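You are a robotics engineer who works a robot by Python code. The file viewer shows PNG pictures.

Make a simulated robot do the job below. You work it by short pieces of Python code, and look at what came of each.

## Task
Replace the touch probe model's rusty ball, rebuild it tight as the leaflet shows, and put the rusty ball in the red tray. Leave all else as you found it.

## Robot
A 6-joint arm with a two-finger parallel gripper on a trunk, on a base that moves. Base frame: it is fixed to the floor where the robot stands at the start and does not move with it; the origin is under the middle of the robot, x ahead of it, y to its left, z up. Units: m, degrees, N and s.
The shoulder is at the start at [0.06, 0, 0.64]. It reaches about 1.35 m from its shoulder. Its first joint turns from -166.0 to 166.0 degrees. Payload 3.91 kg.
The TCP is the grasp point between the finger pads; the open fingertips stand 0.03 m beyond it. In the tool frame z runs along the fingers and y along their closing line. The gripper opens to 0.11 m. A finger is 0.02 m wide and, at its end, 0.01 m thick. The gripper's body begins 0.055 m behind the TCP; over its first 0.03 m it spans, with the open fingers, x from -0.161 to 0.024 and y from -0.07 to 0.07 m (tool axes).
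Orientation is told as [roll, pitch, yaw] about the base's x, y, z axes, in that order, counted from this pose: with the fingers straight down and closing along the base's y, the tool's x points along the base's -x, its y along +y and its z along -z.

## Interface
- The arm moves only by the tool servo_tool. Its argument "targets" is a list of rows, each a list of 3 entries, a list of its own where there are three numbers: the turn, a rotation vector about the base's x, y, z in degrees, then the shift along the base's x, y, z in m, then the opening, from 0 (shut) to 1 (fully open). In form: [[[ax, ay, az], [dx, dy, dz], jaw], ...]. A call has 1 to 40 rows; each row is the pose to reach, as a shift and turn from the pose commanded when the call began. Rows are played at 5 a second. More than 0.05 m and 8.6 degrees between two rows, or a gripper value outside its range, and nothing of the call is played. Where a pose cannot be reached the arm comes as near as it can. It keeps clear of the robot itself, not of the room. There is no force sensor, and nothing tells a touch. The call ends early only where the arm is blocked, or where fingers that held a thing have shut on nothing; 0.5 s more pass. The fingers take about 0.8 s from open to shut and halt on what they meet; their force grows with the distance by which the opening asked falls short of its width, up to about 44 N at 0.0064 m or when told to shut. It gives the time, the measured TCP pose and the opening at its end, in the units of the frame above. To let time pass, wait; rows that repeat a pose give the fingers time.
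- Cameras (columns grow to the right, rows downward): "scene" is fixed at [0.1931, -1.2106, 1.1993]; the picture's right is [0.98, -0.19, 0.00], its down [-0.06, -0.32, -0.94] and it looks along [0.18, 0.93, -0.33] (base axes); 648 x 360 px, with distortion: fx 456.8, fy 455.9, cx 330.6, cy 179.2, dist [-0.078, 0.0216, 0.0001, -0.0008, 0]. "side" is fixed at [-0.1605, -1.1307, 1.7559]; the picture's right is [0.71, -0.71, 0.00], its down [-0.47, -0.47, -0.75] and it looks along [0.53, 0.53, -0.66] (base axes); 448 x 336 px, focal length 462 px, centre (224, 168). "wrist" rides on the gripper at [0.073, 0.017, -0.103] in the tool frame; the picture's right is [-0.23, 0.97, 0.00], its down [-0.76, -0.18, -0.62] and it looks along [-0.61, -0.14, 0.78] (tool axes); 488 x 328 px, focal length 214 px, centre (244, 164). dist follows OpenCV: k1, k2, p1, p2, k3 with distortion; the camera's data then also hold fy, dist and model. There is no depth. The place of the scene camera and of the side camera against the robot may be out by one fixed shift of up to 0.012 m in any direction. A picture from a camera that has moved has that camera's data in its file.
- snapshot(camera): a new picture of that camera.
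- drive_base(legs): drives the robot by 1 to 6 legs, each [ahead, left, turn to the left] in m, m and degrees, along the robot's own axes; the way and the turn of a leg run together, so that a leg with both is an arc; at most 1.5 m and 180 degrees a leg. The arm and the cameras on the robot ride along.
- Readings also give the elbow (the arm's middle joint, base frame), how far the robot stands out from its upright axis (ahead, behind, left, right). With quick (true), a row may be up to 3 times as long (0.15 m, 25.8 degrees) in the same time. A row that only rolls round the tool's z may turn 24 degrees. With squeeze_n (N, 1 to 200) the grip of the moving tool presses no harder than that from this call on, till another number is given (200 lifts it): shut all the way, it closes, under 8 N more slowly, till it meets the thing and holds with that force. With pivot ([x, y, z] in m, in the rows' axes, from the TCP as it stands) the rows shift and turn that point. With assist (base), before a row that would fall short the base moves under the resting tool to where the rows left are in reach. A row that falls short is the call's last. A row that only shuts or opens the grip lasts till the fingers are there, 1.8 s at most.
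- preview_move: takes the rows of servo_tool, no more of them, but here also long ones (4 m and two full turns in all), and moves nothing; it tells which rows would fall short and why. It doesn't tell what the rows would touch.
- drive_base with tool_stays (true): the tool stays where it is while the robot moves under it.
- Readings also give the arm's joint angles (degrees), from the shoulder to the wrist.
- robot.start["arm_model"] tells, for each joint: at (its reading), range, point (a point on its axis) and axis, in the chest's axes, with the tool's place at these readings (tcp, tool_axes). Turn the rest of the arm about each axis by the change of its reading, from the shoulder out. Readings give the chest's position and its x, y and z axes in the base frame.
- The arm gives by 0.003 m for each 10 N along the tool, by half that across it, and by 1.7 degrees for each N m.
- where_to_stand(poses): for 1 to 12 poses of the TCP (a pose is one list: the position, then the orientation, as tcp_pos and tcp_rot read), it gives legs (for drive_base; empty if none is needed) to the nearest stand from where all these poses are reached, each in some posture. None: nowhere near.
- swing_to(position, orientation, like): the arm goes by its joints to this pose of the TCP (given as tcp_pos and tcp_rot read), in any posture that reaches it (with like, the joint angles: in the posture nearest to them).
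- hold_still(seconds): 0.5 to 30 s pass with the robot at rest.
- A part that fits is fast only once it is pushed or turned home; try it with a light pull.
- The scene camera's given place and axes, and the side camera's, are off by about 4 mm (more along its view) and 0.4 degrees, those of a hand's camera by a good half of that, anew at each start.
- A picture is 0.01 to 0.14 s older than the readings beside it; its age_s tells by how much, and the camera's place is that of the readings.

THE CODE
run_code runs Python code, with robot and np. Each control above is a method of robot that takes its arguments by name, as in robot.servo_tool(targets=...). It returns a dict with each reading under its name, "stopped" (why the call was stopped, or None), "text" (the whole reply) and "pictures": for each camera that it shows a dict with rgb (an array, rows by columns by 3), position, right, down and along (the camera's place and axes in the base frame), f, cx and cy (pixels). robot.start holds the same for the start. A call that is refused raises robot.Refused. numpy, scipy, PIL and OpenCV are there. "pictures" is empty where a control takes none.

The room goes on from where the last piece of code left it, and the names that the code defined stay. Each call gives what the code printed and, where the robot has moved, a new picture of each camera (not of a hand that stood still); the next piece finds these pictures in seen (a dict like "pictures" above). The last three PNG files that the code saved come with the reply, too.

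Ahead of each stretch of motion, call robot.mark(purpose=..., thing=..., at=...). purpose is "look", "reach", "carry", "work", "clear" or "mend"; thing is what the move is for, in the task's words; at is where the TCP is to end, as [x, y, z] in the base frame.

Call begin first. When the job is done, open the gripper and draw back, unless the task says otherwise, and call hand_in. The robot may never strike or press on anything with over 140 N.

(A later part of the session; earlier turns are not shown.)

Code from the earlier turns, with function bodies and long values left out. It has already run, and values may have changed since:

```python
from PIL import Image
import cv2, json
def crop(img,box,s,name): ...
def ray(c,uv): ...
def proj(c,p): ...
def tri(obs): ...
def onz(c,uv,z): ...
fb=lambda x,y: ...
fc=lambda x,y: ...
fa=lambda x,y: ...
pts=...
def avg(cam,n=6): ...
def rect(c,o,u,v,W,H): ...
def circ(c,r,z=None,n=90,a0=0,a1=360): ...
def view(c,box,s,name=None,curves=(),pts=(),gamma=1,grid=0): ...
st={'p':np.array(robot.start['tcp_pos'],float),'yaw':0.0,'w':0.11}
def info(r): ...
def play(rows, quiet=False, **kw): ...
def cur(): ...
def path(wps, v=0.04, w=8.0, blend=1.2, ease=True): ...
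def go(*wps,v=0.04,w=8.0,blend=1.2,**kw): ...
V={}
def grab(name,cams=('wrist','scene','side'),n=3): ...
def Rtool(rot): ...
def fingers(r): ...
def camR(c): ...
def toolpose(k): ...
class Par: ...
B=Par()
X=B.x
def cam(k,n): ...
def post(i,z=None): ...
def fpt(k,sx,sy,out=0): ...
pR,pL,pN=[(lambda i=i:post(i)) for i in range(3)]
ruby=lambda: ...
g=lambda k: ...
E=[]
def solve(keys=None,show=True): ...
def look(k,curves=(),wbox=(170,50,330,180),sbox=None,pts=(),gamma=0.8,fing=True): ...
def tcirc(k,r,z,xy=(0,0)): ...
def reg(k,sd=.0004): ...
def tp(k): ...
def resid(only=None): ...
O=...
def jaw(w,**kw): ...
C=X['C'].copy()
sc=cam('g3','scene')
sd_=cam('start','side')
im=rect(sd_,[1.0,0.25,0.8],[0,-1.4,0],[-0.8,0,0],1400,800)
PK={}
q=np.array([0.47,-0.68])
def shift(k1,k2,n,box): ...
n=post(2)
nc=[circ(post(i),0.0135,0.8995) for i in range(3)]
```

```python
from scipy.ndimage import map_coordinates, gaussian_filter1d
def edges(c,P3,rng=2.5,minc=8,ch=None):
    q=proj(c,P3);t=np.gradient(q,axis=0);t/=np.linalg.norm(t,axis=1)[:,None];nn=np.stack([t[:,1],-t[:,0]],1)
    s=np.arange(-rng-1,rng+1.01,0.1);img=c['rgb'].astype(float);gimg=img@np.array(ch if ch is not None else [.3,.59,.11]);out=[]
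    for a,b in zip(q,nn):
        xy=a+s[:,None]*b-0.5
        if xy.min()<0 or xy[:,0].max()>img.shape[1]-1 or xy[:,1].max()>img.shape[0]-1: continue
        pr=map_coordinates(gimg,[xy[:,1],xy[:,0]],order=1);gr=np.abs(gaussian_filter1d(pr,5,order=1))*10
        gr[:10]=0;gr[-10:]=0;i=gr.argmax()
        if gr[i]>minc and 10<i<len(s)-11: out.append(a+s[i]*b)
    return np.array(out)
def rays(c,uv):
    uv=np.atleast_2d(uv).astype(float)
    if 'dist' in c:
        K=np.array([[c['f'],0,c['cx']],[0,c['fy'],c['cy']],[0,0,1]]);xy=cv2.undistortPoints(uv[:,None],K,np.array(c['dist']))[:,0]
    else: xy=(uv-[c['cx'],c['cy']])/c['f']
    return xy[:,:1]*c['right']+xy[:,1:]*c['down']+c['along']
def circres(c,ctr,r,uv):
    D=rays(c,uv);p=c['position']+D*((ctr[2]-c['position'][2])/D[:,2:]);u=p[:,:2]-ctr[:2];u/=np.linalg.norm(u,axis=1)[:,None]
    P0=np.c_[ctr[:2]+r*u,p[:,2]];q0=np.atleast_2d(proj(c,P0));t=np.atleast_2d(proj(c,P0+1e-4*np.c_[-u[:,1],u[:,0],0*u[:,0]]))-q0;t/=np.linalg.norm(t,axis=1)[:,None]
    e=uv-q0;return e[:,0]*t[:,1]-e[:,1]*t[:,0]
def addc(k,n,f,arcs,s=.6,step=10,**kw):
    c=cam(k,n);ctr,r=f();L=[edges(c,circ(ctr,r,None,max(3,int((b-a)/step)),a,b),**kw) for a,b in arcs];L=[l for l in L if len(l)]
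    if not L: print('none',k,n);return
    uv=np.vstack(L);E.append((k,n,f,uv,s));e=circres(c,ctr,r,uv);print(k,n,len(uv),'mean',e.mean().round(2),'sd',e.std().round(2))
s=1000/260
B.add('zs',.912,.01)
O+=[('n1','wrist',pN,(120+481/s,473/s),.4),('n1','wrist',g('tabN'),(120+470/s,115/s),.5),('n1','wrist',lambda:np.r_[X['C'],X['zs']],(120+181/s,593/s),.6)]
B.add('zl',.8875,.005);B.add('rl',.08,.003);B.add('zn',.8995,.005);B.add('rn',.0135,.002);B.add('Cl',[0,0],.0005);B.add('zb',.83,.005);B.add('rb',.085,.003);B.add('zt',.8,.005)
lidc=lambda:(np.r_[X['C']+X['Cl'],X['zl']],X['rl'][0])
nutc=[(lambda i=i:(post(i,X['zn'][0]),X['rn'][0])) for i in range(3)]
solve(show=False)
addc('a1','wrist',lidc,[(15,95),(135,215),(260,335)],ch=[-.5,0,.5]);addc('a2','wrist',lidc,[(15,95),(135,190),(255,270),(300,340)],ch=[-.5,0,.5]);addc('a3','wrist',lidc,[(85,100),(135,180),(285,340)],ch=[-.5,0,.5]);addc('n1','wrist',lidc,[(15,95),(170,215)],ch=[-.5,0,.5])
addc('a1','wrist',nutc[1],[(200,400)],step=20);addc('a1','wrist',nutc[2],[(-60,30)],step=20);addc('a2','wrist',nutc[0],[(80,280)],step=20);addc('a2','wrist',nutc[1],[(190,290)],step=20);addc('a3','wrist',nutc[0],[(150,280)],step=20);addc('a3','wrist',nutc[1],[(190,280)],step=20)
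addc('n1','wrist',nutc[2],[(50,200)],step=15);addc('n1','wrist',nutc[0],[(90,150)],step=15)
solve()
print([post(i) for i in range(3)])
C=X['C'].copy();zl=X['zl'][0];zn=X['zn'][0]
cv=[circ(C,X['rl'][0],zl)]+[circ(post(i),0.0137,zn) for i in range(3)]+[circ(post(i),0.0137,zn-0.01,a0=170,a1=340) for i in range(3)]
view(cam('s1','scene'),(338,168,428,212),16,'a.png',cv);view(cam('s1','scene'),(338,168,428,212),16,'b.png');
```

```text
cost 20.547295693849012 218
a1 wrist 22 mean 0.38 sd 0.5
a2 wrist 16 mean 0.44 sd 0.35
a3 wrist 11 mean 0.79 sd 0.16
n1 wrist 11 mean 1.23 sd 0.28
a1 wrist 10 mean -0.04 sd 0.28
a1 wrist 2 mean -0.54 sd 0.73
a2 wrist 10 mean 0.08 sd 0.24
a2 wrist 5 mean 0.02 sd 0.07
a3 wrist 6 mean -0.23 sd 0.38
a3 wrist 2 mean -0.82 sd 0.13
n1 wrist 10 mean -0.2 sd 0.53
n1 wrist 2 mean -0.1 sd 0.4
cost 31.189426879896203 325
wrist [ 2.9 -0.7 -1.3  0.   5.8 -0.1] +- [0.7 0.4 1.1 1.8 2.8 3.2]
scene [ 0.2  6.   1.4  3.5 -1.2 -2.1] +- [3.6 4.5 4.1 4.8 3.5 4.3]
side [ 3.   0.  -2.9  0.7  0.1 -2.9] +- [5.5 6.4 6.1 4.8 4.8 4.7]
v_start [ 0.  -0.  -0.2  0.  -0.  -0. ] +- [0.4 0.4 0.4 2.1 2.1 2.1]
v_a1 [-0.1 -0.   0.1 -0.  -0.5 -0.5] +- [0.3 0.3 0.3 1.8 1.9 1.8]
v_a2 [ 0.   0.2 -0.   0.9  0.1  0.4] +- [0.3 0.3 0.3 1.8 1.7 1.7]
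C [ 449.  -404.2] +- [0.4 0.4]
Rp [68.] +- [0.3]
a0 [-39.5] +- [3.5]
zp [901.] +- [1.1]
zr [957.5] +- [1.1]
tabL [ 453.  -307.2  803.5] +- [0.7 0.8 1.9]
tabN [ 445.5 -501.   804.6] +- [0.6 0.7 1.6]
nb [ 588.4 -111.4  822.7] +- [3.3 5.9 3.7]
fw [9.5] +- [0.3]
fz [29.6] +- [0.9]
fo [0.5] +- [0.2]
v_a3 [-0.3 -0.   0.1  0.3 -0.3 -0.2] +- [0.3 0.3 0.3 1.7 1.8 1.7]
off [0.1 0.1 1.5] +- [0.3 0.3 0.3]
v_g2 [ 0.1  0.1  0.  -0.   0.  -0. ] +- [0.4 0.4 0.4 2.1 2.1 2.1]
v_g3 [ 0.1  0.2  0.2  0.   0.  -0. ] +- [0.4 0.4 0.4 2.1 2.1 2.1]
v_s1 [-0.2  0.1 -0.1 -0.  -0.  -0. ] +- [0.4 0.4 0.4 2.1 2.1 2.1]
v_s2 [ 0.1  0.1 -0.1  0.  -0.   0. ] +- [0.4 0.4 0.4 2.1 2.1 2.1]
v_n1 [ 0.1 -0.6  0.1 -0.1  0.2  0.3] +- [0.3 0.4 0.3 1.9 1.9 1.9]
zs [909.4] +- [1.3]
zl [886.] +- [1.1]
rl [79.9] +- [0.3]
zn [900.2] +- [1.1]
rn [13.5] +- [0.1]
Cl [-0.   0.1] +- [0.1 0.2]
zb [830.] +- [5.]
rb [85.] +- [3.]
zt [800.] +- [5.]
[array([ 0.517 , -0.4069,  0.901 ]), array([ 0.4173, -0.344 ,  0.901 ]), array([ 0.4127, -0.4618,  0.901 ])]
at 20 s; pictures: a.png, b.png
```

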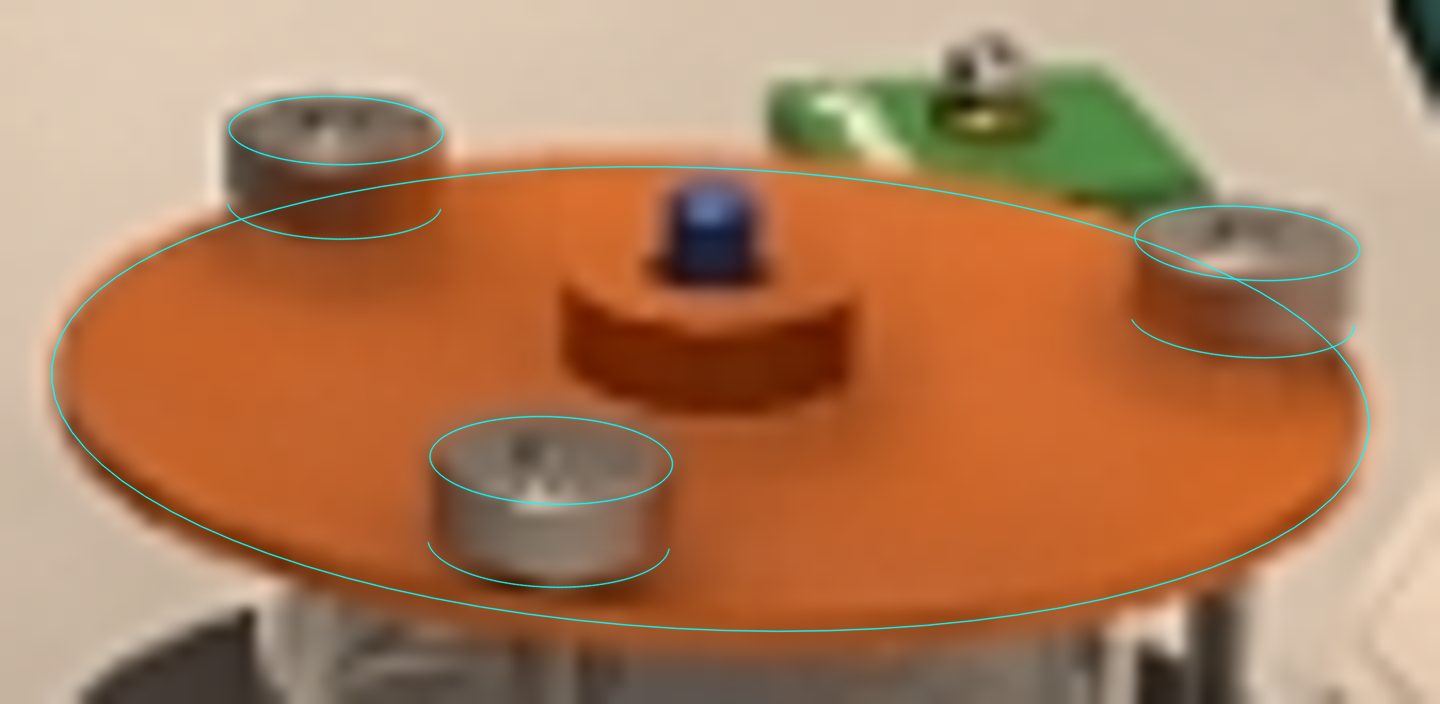

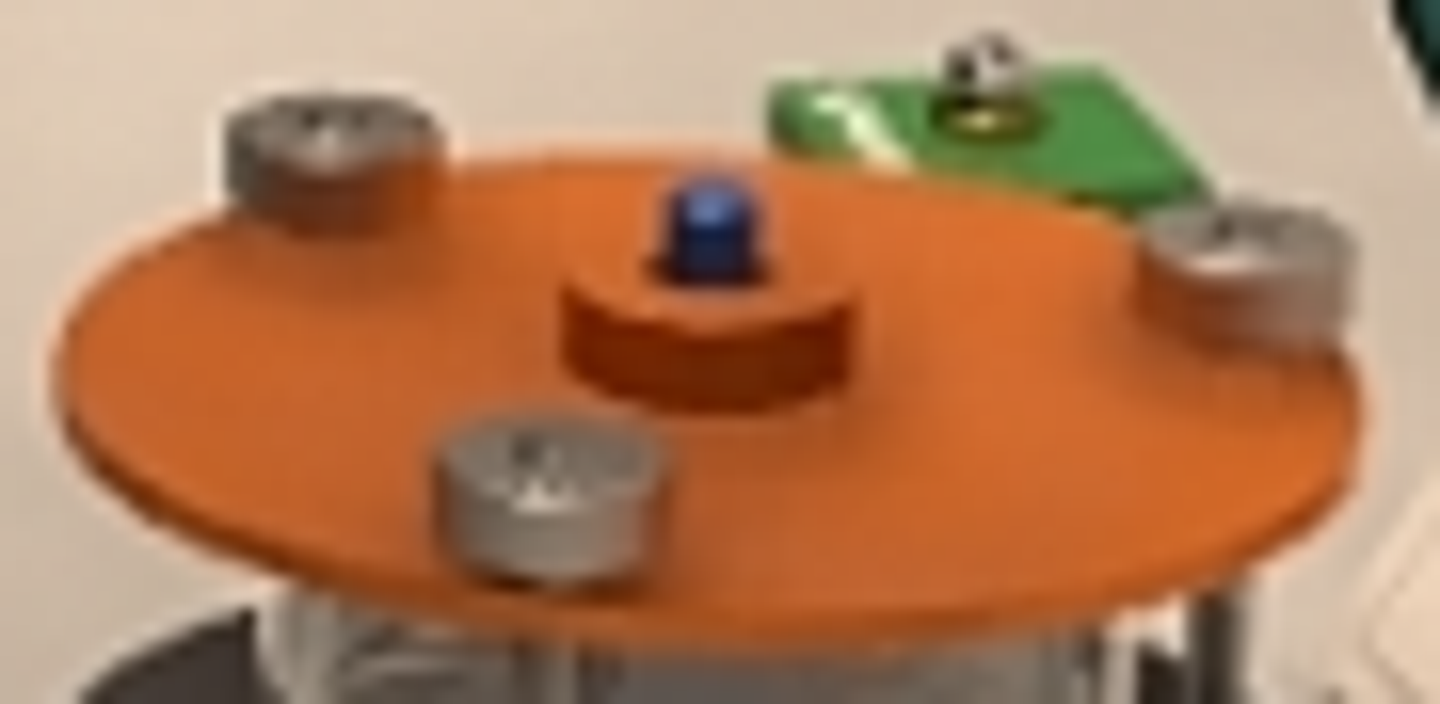

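```python
NP=[post(i)[:2]-X['off'][:2] for i in range(3)]
ZN=0.919
n=NP[2]
go((n[0],n[1]+0.0002,ZN,None,0.038,0.012))
grab('n2');reg('n2')
robot.mark(purpose='work',thing='near thumb nut: unscrew',at=[n[0],n[1],0.921])
jaw(0,squeeze_n=200)
grab('n3');reg('n3')
go((n[0],n[1],ZN+0.0006,-110,None),w=8.4)
look('n4',[circ(post(2),0.0135,zn)],pts=[post(2)],fing=False)
def strip(keys,n,box,s,name,gamma=0.8,**kw): Image.fromarray(np.hstack([view(cam(k,n),box,s,None,gamma=gamma,**kw) for k in keys])).save(name)
strip(['n2','n3','n4'],'wrist',(205,100,290,170),6,'c.png')
```

```text
t 21.4 tcp [0.4129, -0.4612, 0.92] [0.2, -0.2, 140.1] open 0.0383 j [52.7, -0.7, 0.0, 106.5, -0.1, 74.1, 167.2] stop None | cmd [ 0.4126 -0.4617  0.919 ] -220.0 0.038
t 21.9 tcp [0.4128, -0.4612, 0.9198] [0.2, -0.2, 140.1] open 0.0266 j [52.6, -0.7, 0.0, 106.5, -0.1, 74.1, 167.3] stop None | cmd [ 0.4126 -0.4617  0.919 ] -220.0 0.0
t 25.5 tcp [0.4128, -0.4615, 0.9202] [0.1, -0.3, -110.2] open 0.0266 j [52.7, -0.8, 0.0, 106.6, -0.1, 73.8, 57.6] stop None | cmd [ 0.4126 -0.4619  0.9196] -110.0 0.0
camtool [ 0.4127 -0.4618  0.9211] [   0.2119   -0.0968 -110.2602]
at 25 s; pictures: scene, wrist, side, a.png, b.png, c.png
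```

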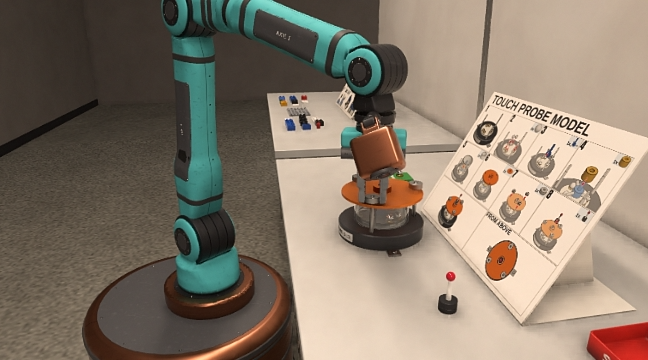

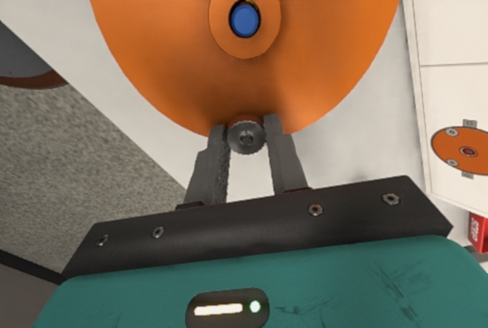

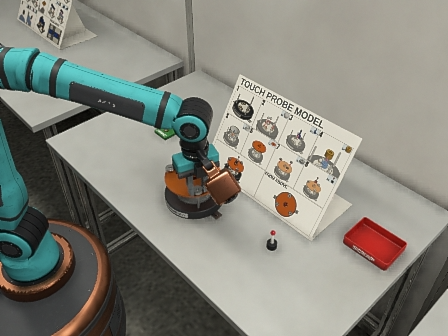

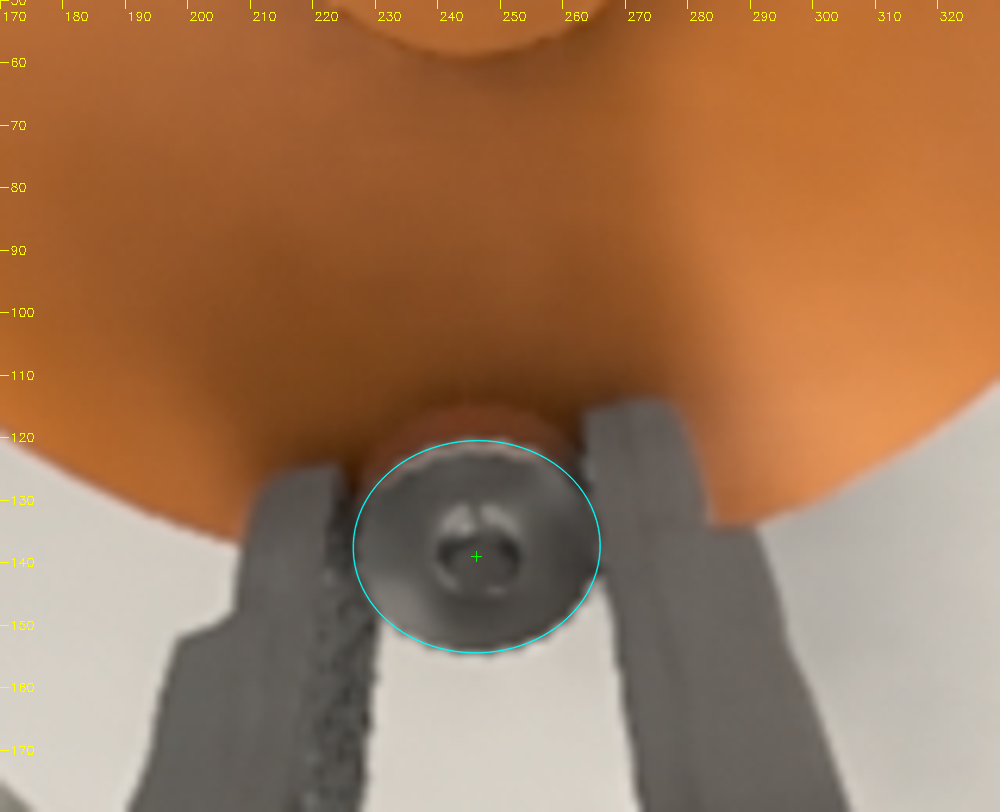

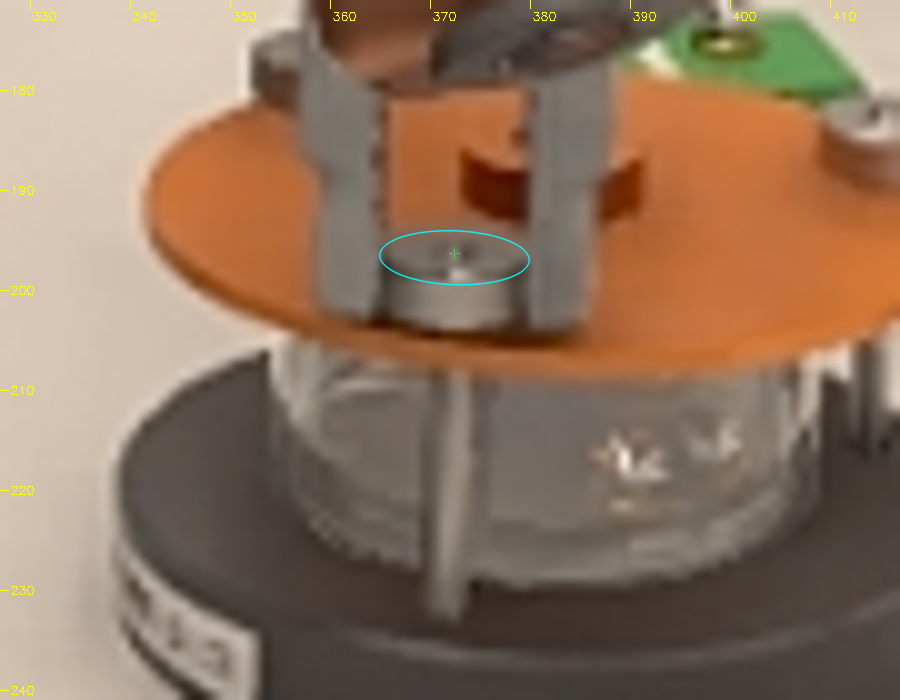

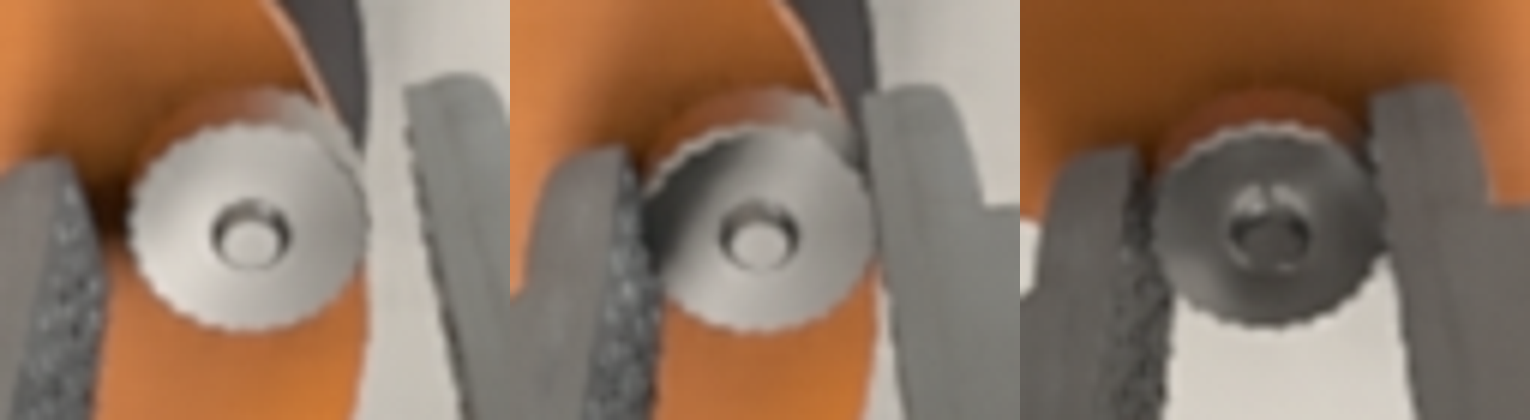

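```python
go((n[0],n[1],ZN+0.0018,115,None),w=8.4)
look('n5',[circ(post(2),0.0135,zn)],pts=[post(2)],fing=False)
strip(['n3','n4','n5'],'wrist',(205,100,290,170),6,'c.png')
strip(['s1','n4','n5'],'scene',(355,185,390,215),15,'a.png')
print(shift('n3','n5','wrist',(225,118,268,158)),shift('n4','n5','scene',(366,193,378,204)),shift('s1','n5','scene',(366,193,378,204)),shift('s1','n4','scene',(366,193,378,204)))
```

```text
t 31.6 tcp [0.4133, -0.4613, 0.9224] [0.0, -0.3, 115.3] open 0.0264 j [52.7, -0.6, 0.0, 106.4, 0.1, 74.4, -168.0] stop None | cmd [ 0.4126 -0.4619  0.9208] 115.0 0.0
camtool [ 0.4127 -0.4618  0.9223] [  0.0953  -0.136  115.2274]
(array([-0.89, -0.57]), 0.637) (array([-6.86, -1.35]), 0.547) (array([-6.76,  0.16]), 0.519) (array([-0.39,  0.16]), 0.669)
at 32 s; pictures: scene, wrist, side, b.png, c.png, a.png
```

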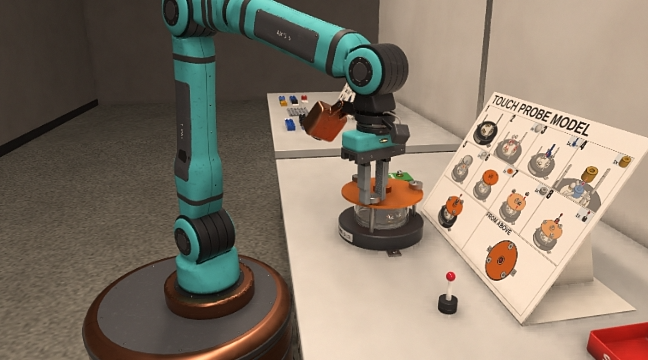

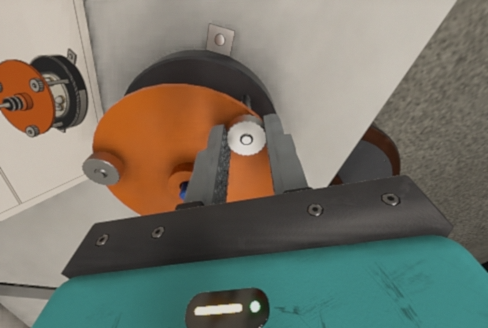

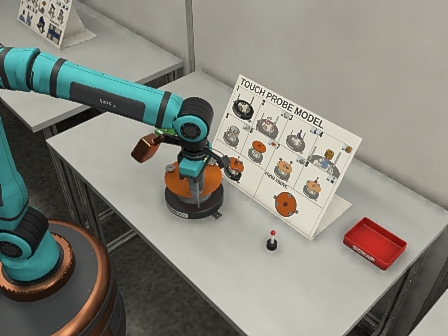

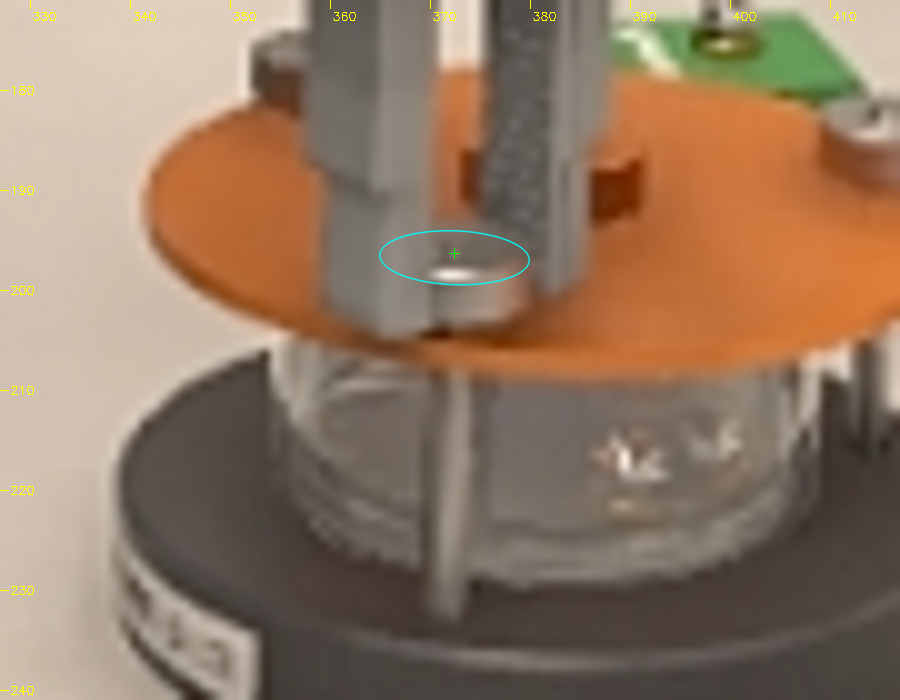

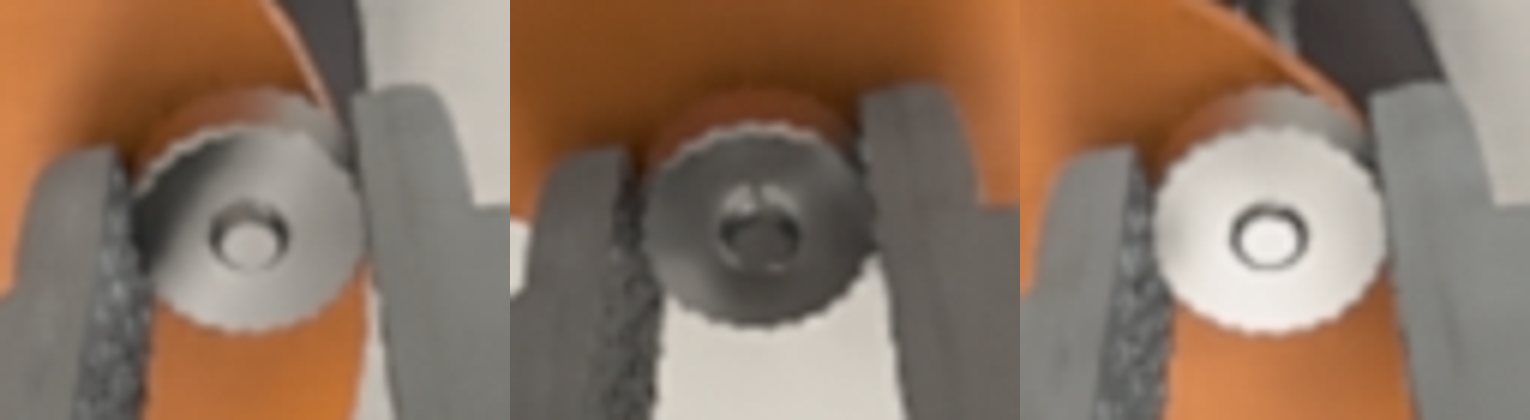

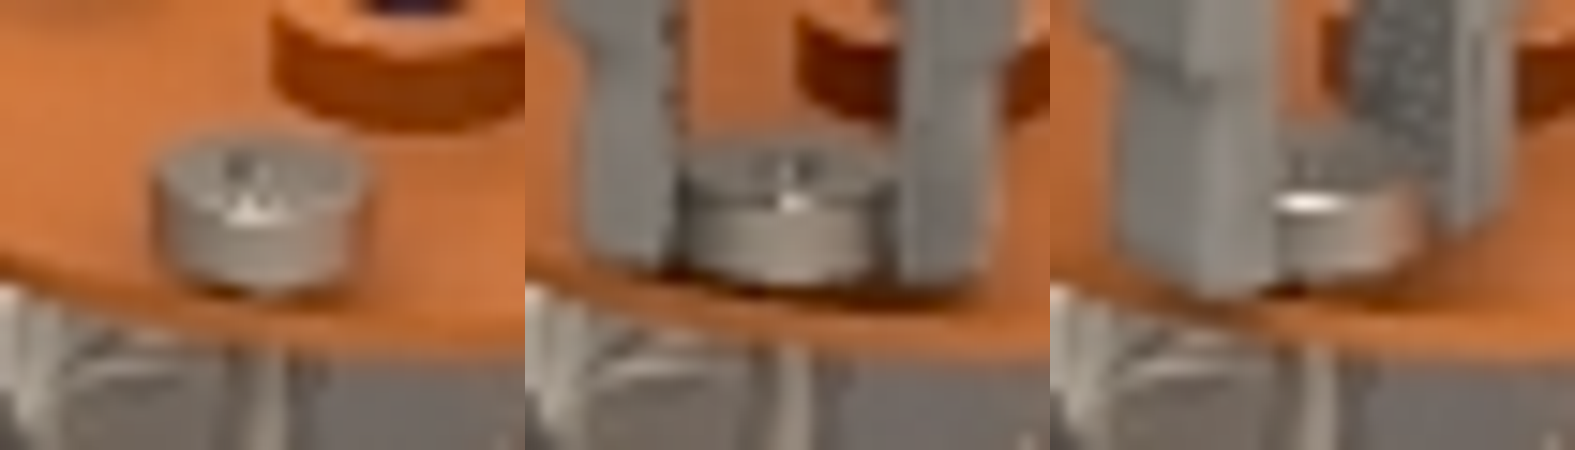

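```python
go((None,None,ZN+0.0043,None,None,0.003),blend=0.5)
grab('n6');reg('n6')
strip(['n3','n5','n6'],'wrist',(205,100,290,170),6,'c.png')
strip(['s1','n5','n6'],'scene',(355,185,390,215),15,'a.png')
print('nut in hand',shift('n5','n6','wrist',(228,120,264,156)),'nut scene',shift('n5','n6','scene',(370,193,380,204)),'hand',shift('n5','n6','scene',(345,135,390,160)))
```

```text
t 32.3 tcp [0.4133, -0.4613, 0.9224] [0.0, -0.4, 115.3] open 0.0264 j [52.7, -0.6, 0.0, 106.3, 0.1, 74.4, -168.1] stop None | cmd [ 0.4126 -0.4619  0.9233] 115.0 0.0
nut in hand (array([-0.01,  0.01]), 1.0) nut scene (array([0.02, 0.02]), 0.998) hand (array([0.11, 0.02]), 0.997)
at 32 s; pictures: scene, wrist, side, c.png, a.png
```

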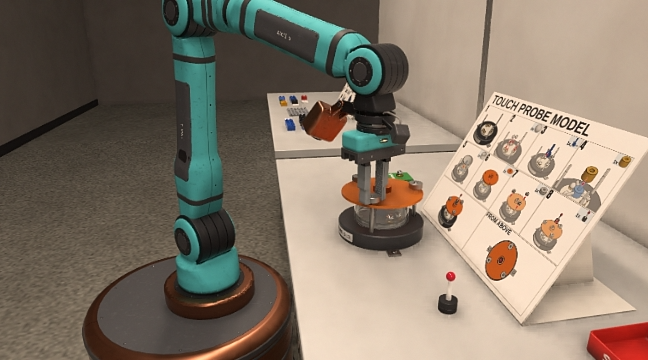

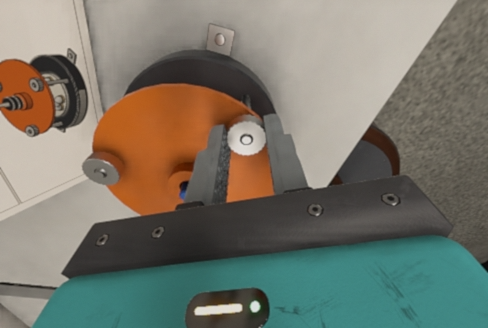

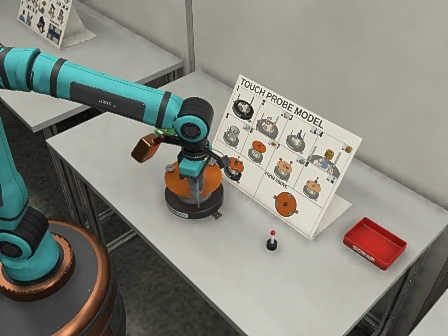

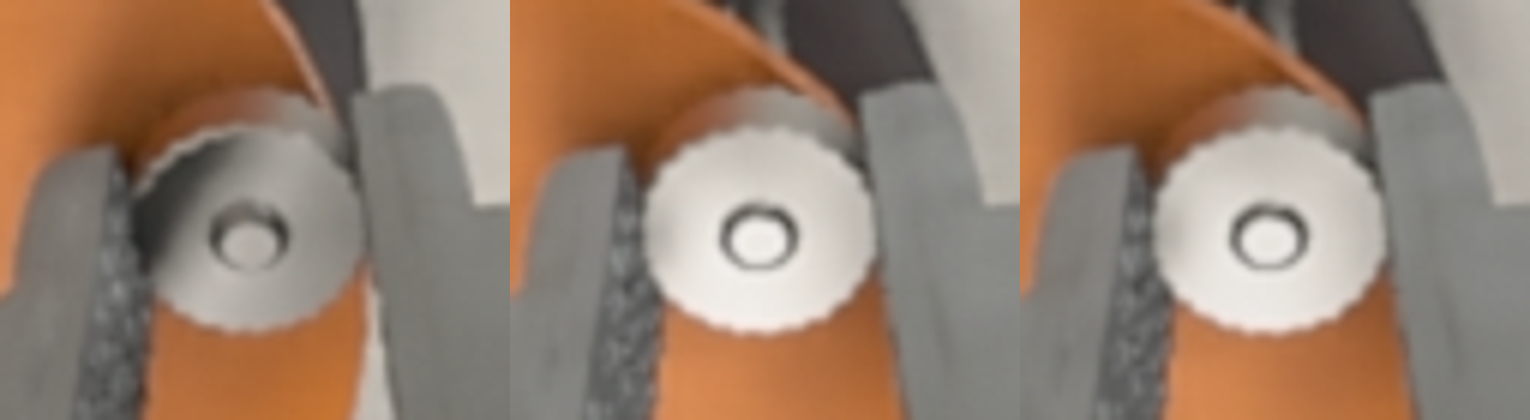

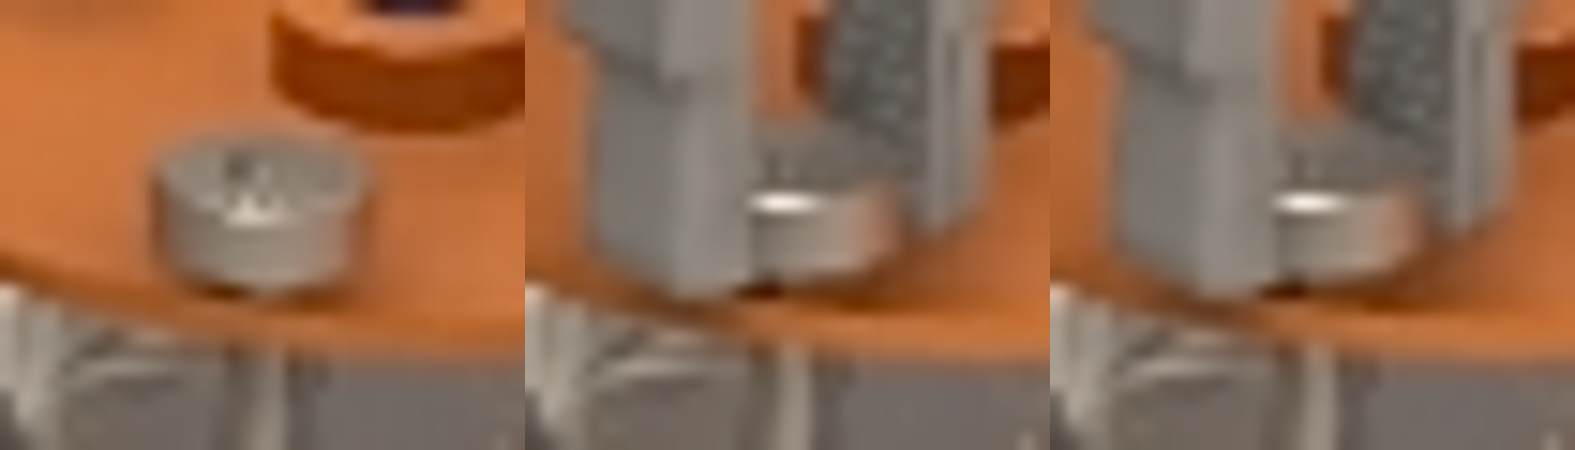

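```python
def rollrows(yaw,z=None,w=None,step=22):
    a=cur();b=a.copy();b[3]=yaw
    if z is not None:b[2]=z
    if w is not None:b[4]=w
    D=abs(yaw-a[3]);n=int(np.ceil(D/step+1));wt=np.ones(n);wt[0]=wt[-1]=.5;s=np.cumsum(wt)/wt.sum()
    return [a+(b-a)*t for t in s]
def roll(yaw,z=None,w=None,step=22,**kw):
    rows=rollrows(yaw,z,w,step)
    try: return play(rows,**kw)
    except robot.Refused as e:
        print('refused:',e);return play(rows,quick=True,**kw)
robot.mark(purpose='work',thing='near thumb nut: unscrew',at=[n[0],n[1],0.923])
play([[n[0],n[1],ZN+0.0018,115,0.038]])
grab('n7');reg('n7')
roll(-220)
grab('n8');reg('n8')
strip(['n2','n7','n8'],'wrist',(205,100,290,170),6,'c.png')
strip(['s1','n2','n7','n8'],'scene',(355,185,390,215),11,'a.png')
print('nut in hand',shift('n2','n8','wrist',(226,118,268,158)),'lid edge',shift('n2','n8','wrist',(215,10,270,70)),'hand',shift('n2','n8','scene',(345,135,390,160)))
```

```text
t 33.1 tcp [0.4135, -0.464, 0.9229] [0.1, -0.4, 114.9] open 0.0383 j [52.8, -0.5, 0.0, 106.2, 0.1, 74.6, -167.7] stop None | cmd [ 0.4126 -0.4619  0.9208] 115.0 0.038
t 37.2 tcp [0.4133, -0.4635, 0.9228] [-0.2, -0.1, 139.9] open 0.0383 j [52.8, -0.7, 0.0, 106.3, 0.2, 74.3, 167.3] stop None | cmd [ 0.4126 -0.4619  0.9208] -220.0 0.038
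nut in hand (array([-0.64, -0.3 ]), 0.979) lid edge (array([-0.35, -0.26]), 0.998) hand (array([-0.28, -0.59]), 0.976)
at 37 s; pictures: scene, wrist, side, c.png, a.png
```

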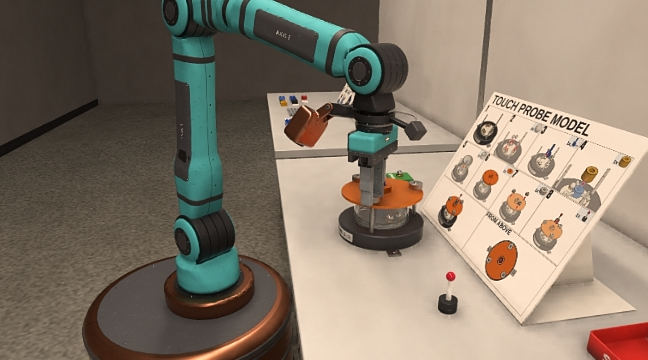

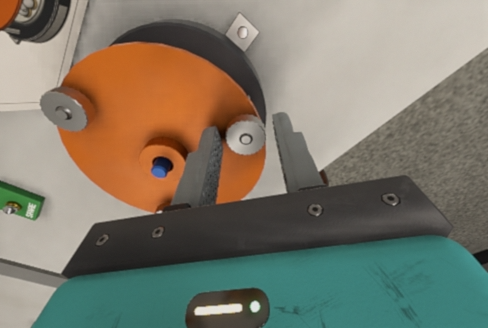

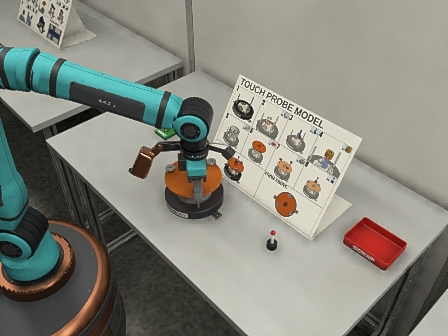

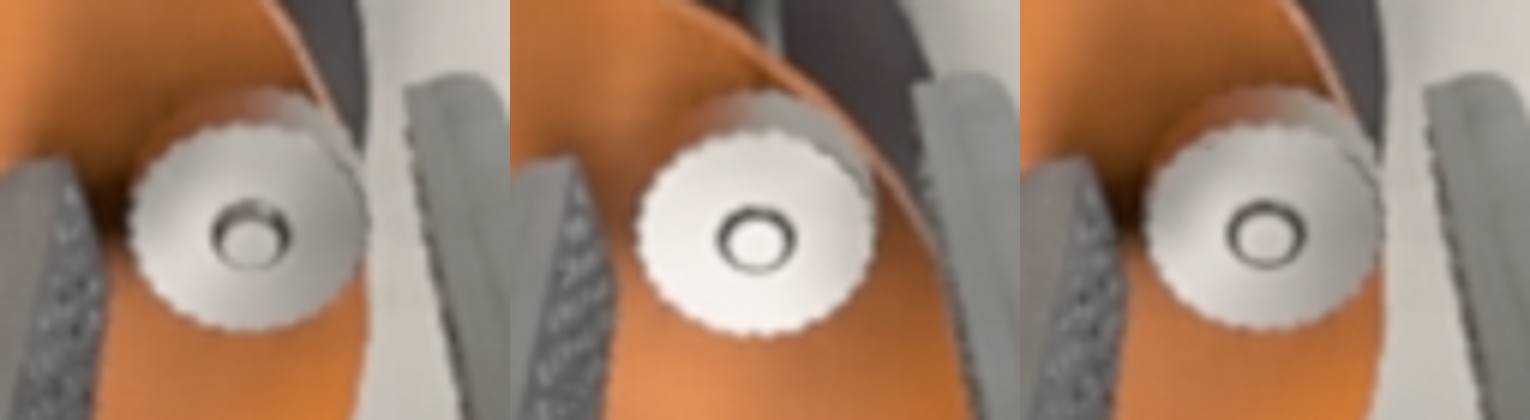

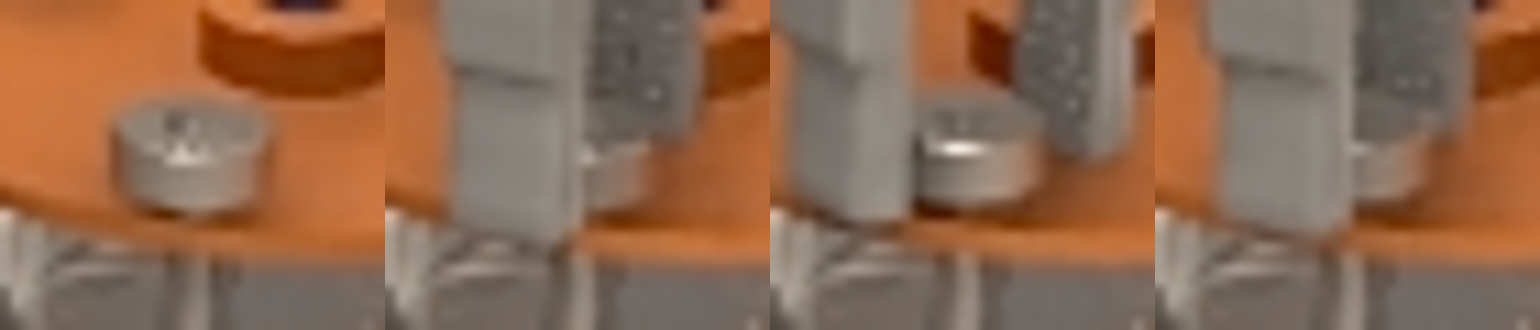

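```python
jaw(0,quiet=True)
roll(115,z=ZN+0.0018+0.0013+0.0018,step=20)
grab('n9');reg('n9')
strip(['n5','n9'],'wrist',(205,100,290,170),6,'c.png')
strip(['s1','n5','n9'],'scene',(355,185,390,215),15,'a.png')
print('nut in hand',shift('n6','n9','wrist',(228,120,264,156)),'nut scene',shift('n6','n9','scene',(370,193,380,204)),'hand',shift('n6','n9','scene',(345,135,390,160)),proj(sc,[n[0],n[1],0.99])-proj(sc,[n[0],n[1],0.989]))
```

```text
t 42.0 tcp [0.4125, -0.4609, 0.9242] [-0.2, 0.0, 114.9] open 0.0259 j [52.8, -0.8, 0.0, 106.3, 0.2, 74.3, -167.7] stop None | cmd [ 0.4126 -0.4619  0.9239] 115.0 0.0
nut in hand (array([ 0.07, -0.69]), 0.978) nut scene (array([-0.06, -0.71]), 0.862) hand (array([-0.52, -1.04]), 0.982) [ 0.0179 -0.5496]
at 42 s; pictures: scene, wrist, side, c.png, a.png
```

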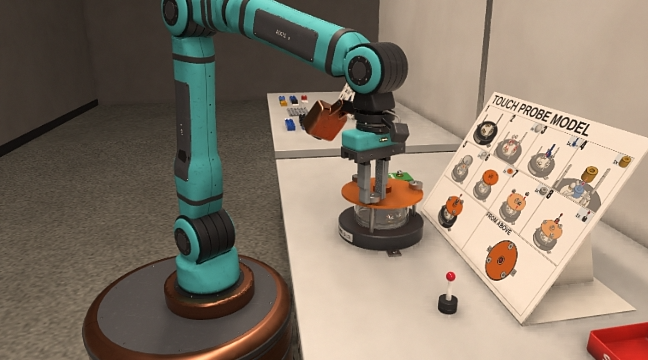

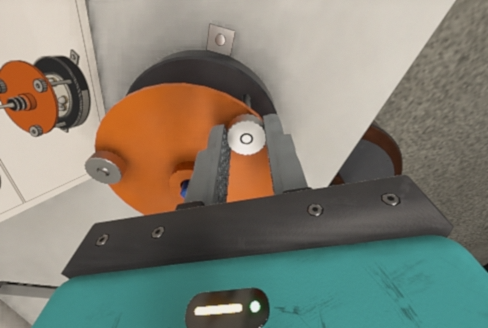

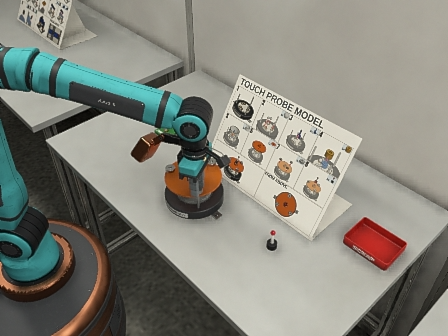

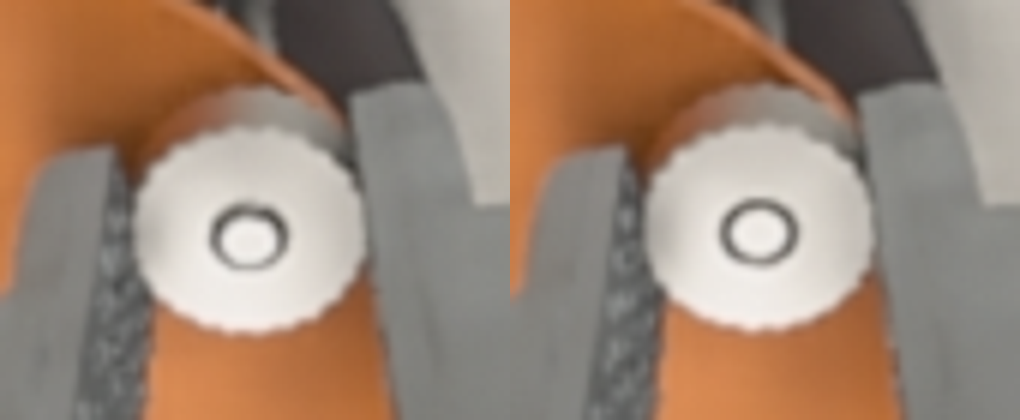

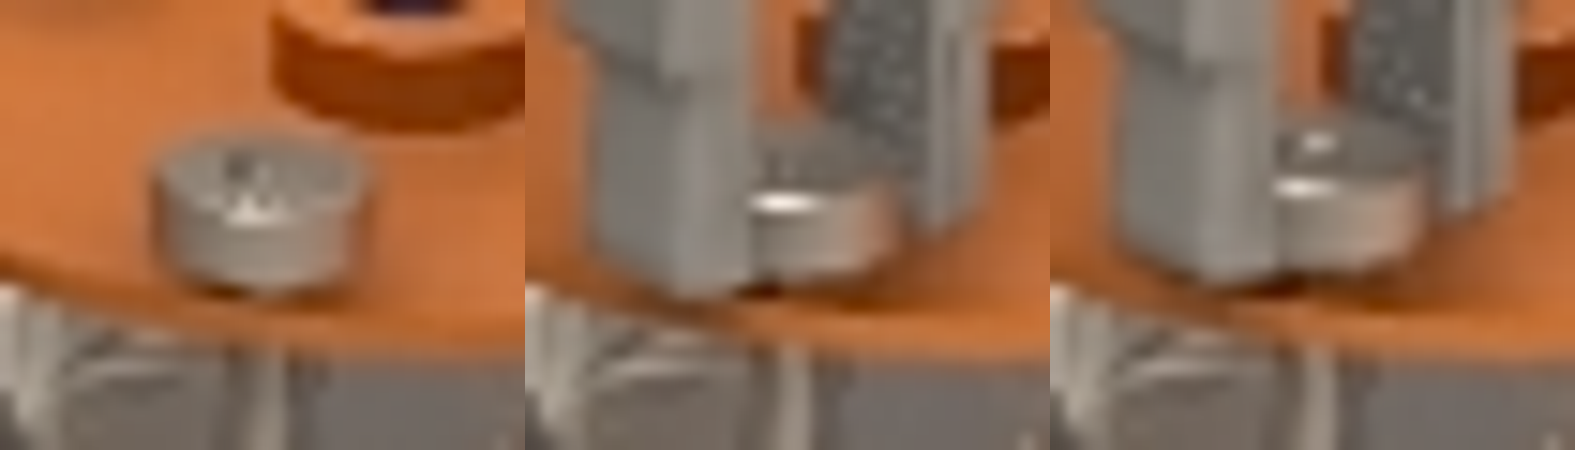

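```python
def handz(ref,k,box=(345,135,390,160)):
    s,cc=shift(ref,k,'scene',box);p=V[ref]['st']['p'];g_=(proj(sc,p+[0,0,.071])-proj(sc,p+[0,0,.07]))[1]
    return V[ref]['st']['p'][2]+s[1]/g_*1e-3,cc
print(handz('n7','n6'),handz('n7','n9'))
dz=0.0012
for k in range(3,7):
    z0=ZN+(k-1)*dz
    play([[n[0],n[1],z0,115,0.038]],quiet=True);roll(-220,quiet=True);jaw(0,quiet=True)
    r=roll(115,z=z0+dz+0.002,step=20,quiet=True)
    key='N%d'%k;grab(key);hz,cc=handz('n7',key)
    print(k,'cmd',st['p'][2].round(4),'hand',round(hz,4),cc,'lag mm',round((st['p'][2]-hz)*1e3,2),r['tcp_pos'],r['tcp_rot'],r['opening'],shift('n6',key,'wrist',(228,120,264,156)))
    if st['p'][2]-hz<0.001: break
def strip(keys,n,box,s,name,gamma=0.8,**kw): Image.fromarray(np.hstack([view(V[k][n],box,s,None,gamma=gamma,**kw) for k in keys])).save(name)
ks=[q for q in V if q[0]=='N']
strip(ks,'wrist',(215,105,280,165),6,'c.png');strip(ks,'scene',(355,180,390,215),11,'a.png')
```

```text
(np.float64(0.9204547985955656), 0.982) (np.float64(0.9222534795976188), 0.982)
3 cmd 0.9246 hand 0.9231 0.97 lag mm 1.51 [0.4131, -0.4605, 0.9232] [0.0, -0.2, 114.9] 0.026 (array([ 0.04, -0.43]), 0.934)
4 cmd 0.9258 hand 0.9265 0.972 lag mm -0.7 [0.4122, -0.4613, 0.9283] [-0.1, -0.2, 115.1] 0.0266 (array([-0.11, -0.27]), 0.79)
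at 61 s; pictures: scene, wrist, side, c.png, a.png
```

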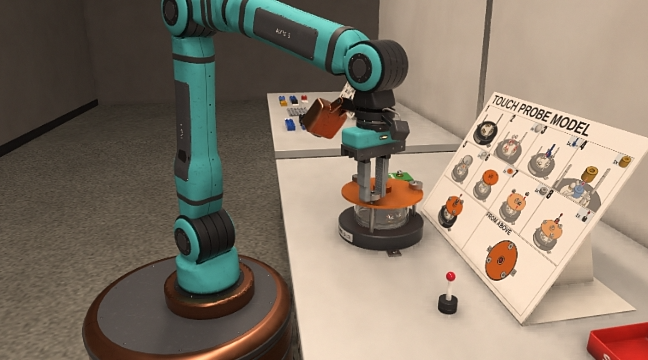

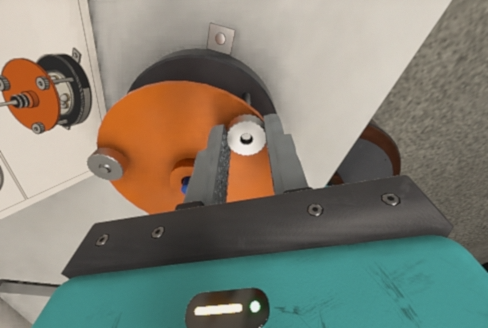

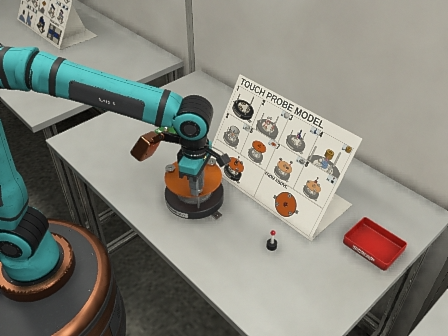

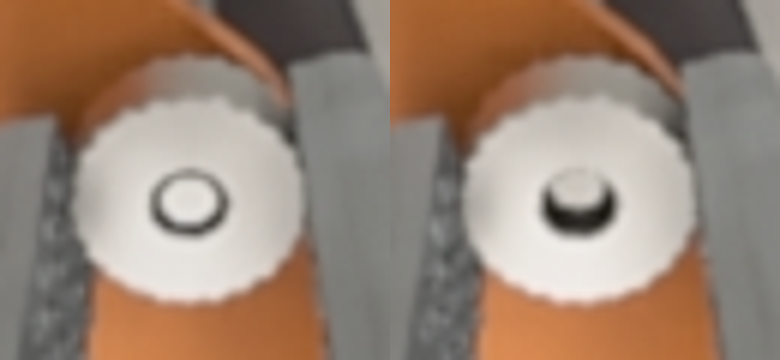

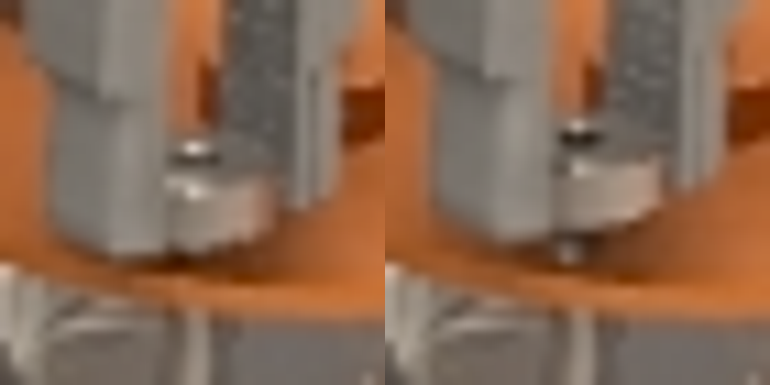

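```python
robot.mark(purpose='carry',thing='near thumb nut',at=[0.37,-0.56,0.832])
go((None,None,0.938,None,None,0.006),(None,None,0.958,100,None,0.015))
look('n10',[],fing=False)
p=tp('n10')[0]
view(cam('n10','scene'),(352,160,392,215),20,'c.png',[circ(p,0.0135,p[2]-0.0205),circ(p,0.0135,p[2]-0.0305,a0=170,a1=340),circ(post(2),0.003,0.902),circ(post(2),0.005,0.8875)],gamma=0.8);
```

```text
t 62.8 tcp [0.4129, -0.4622, 0.9613] [0.2, -0.1, 100.2] open 0.0266 j [52.7, -1.2, 0.0, 103.0, -0.1, 78.3, -152.9] stop None | cmd [ 0.4126 -0.4619  0.958 ] 100.0 0.0
camtool [ 0.4127 -0.4618  0.9595] [  0.3175  -0.0141 100.1781]
at 63 s; pictures: scene, wrist, side, a.png, b.png, c.png
```

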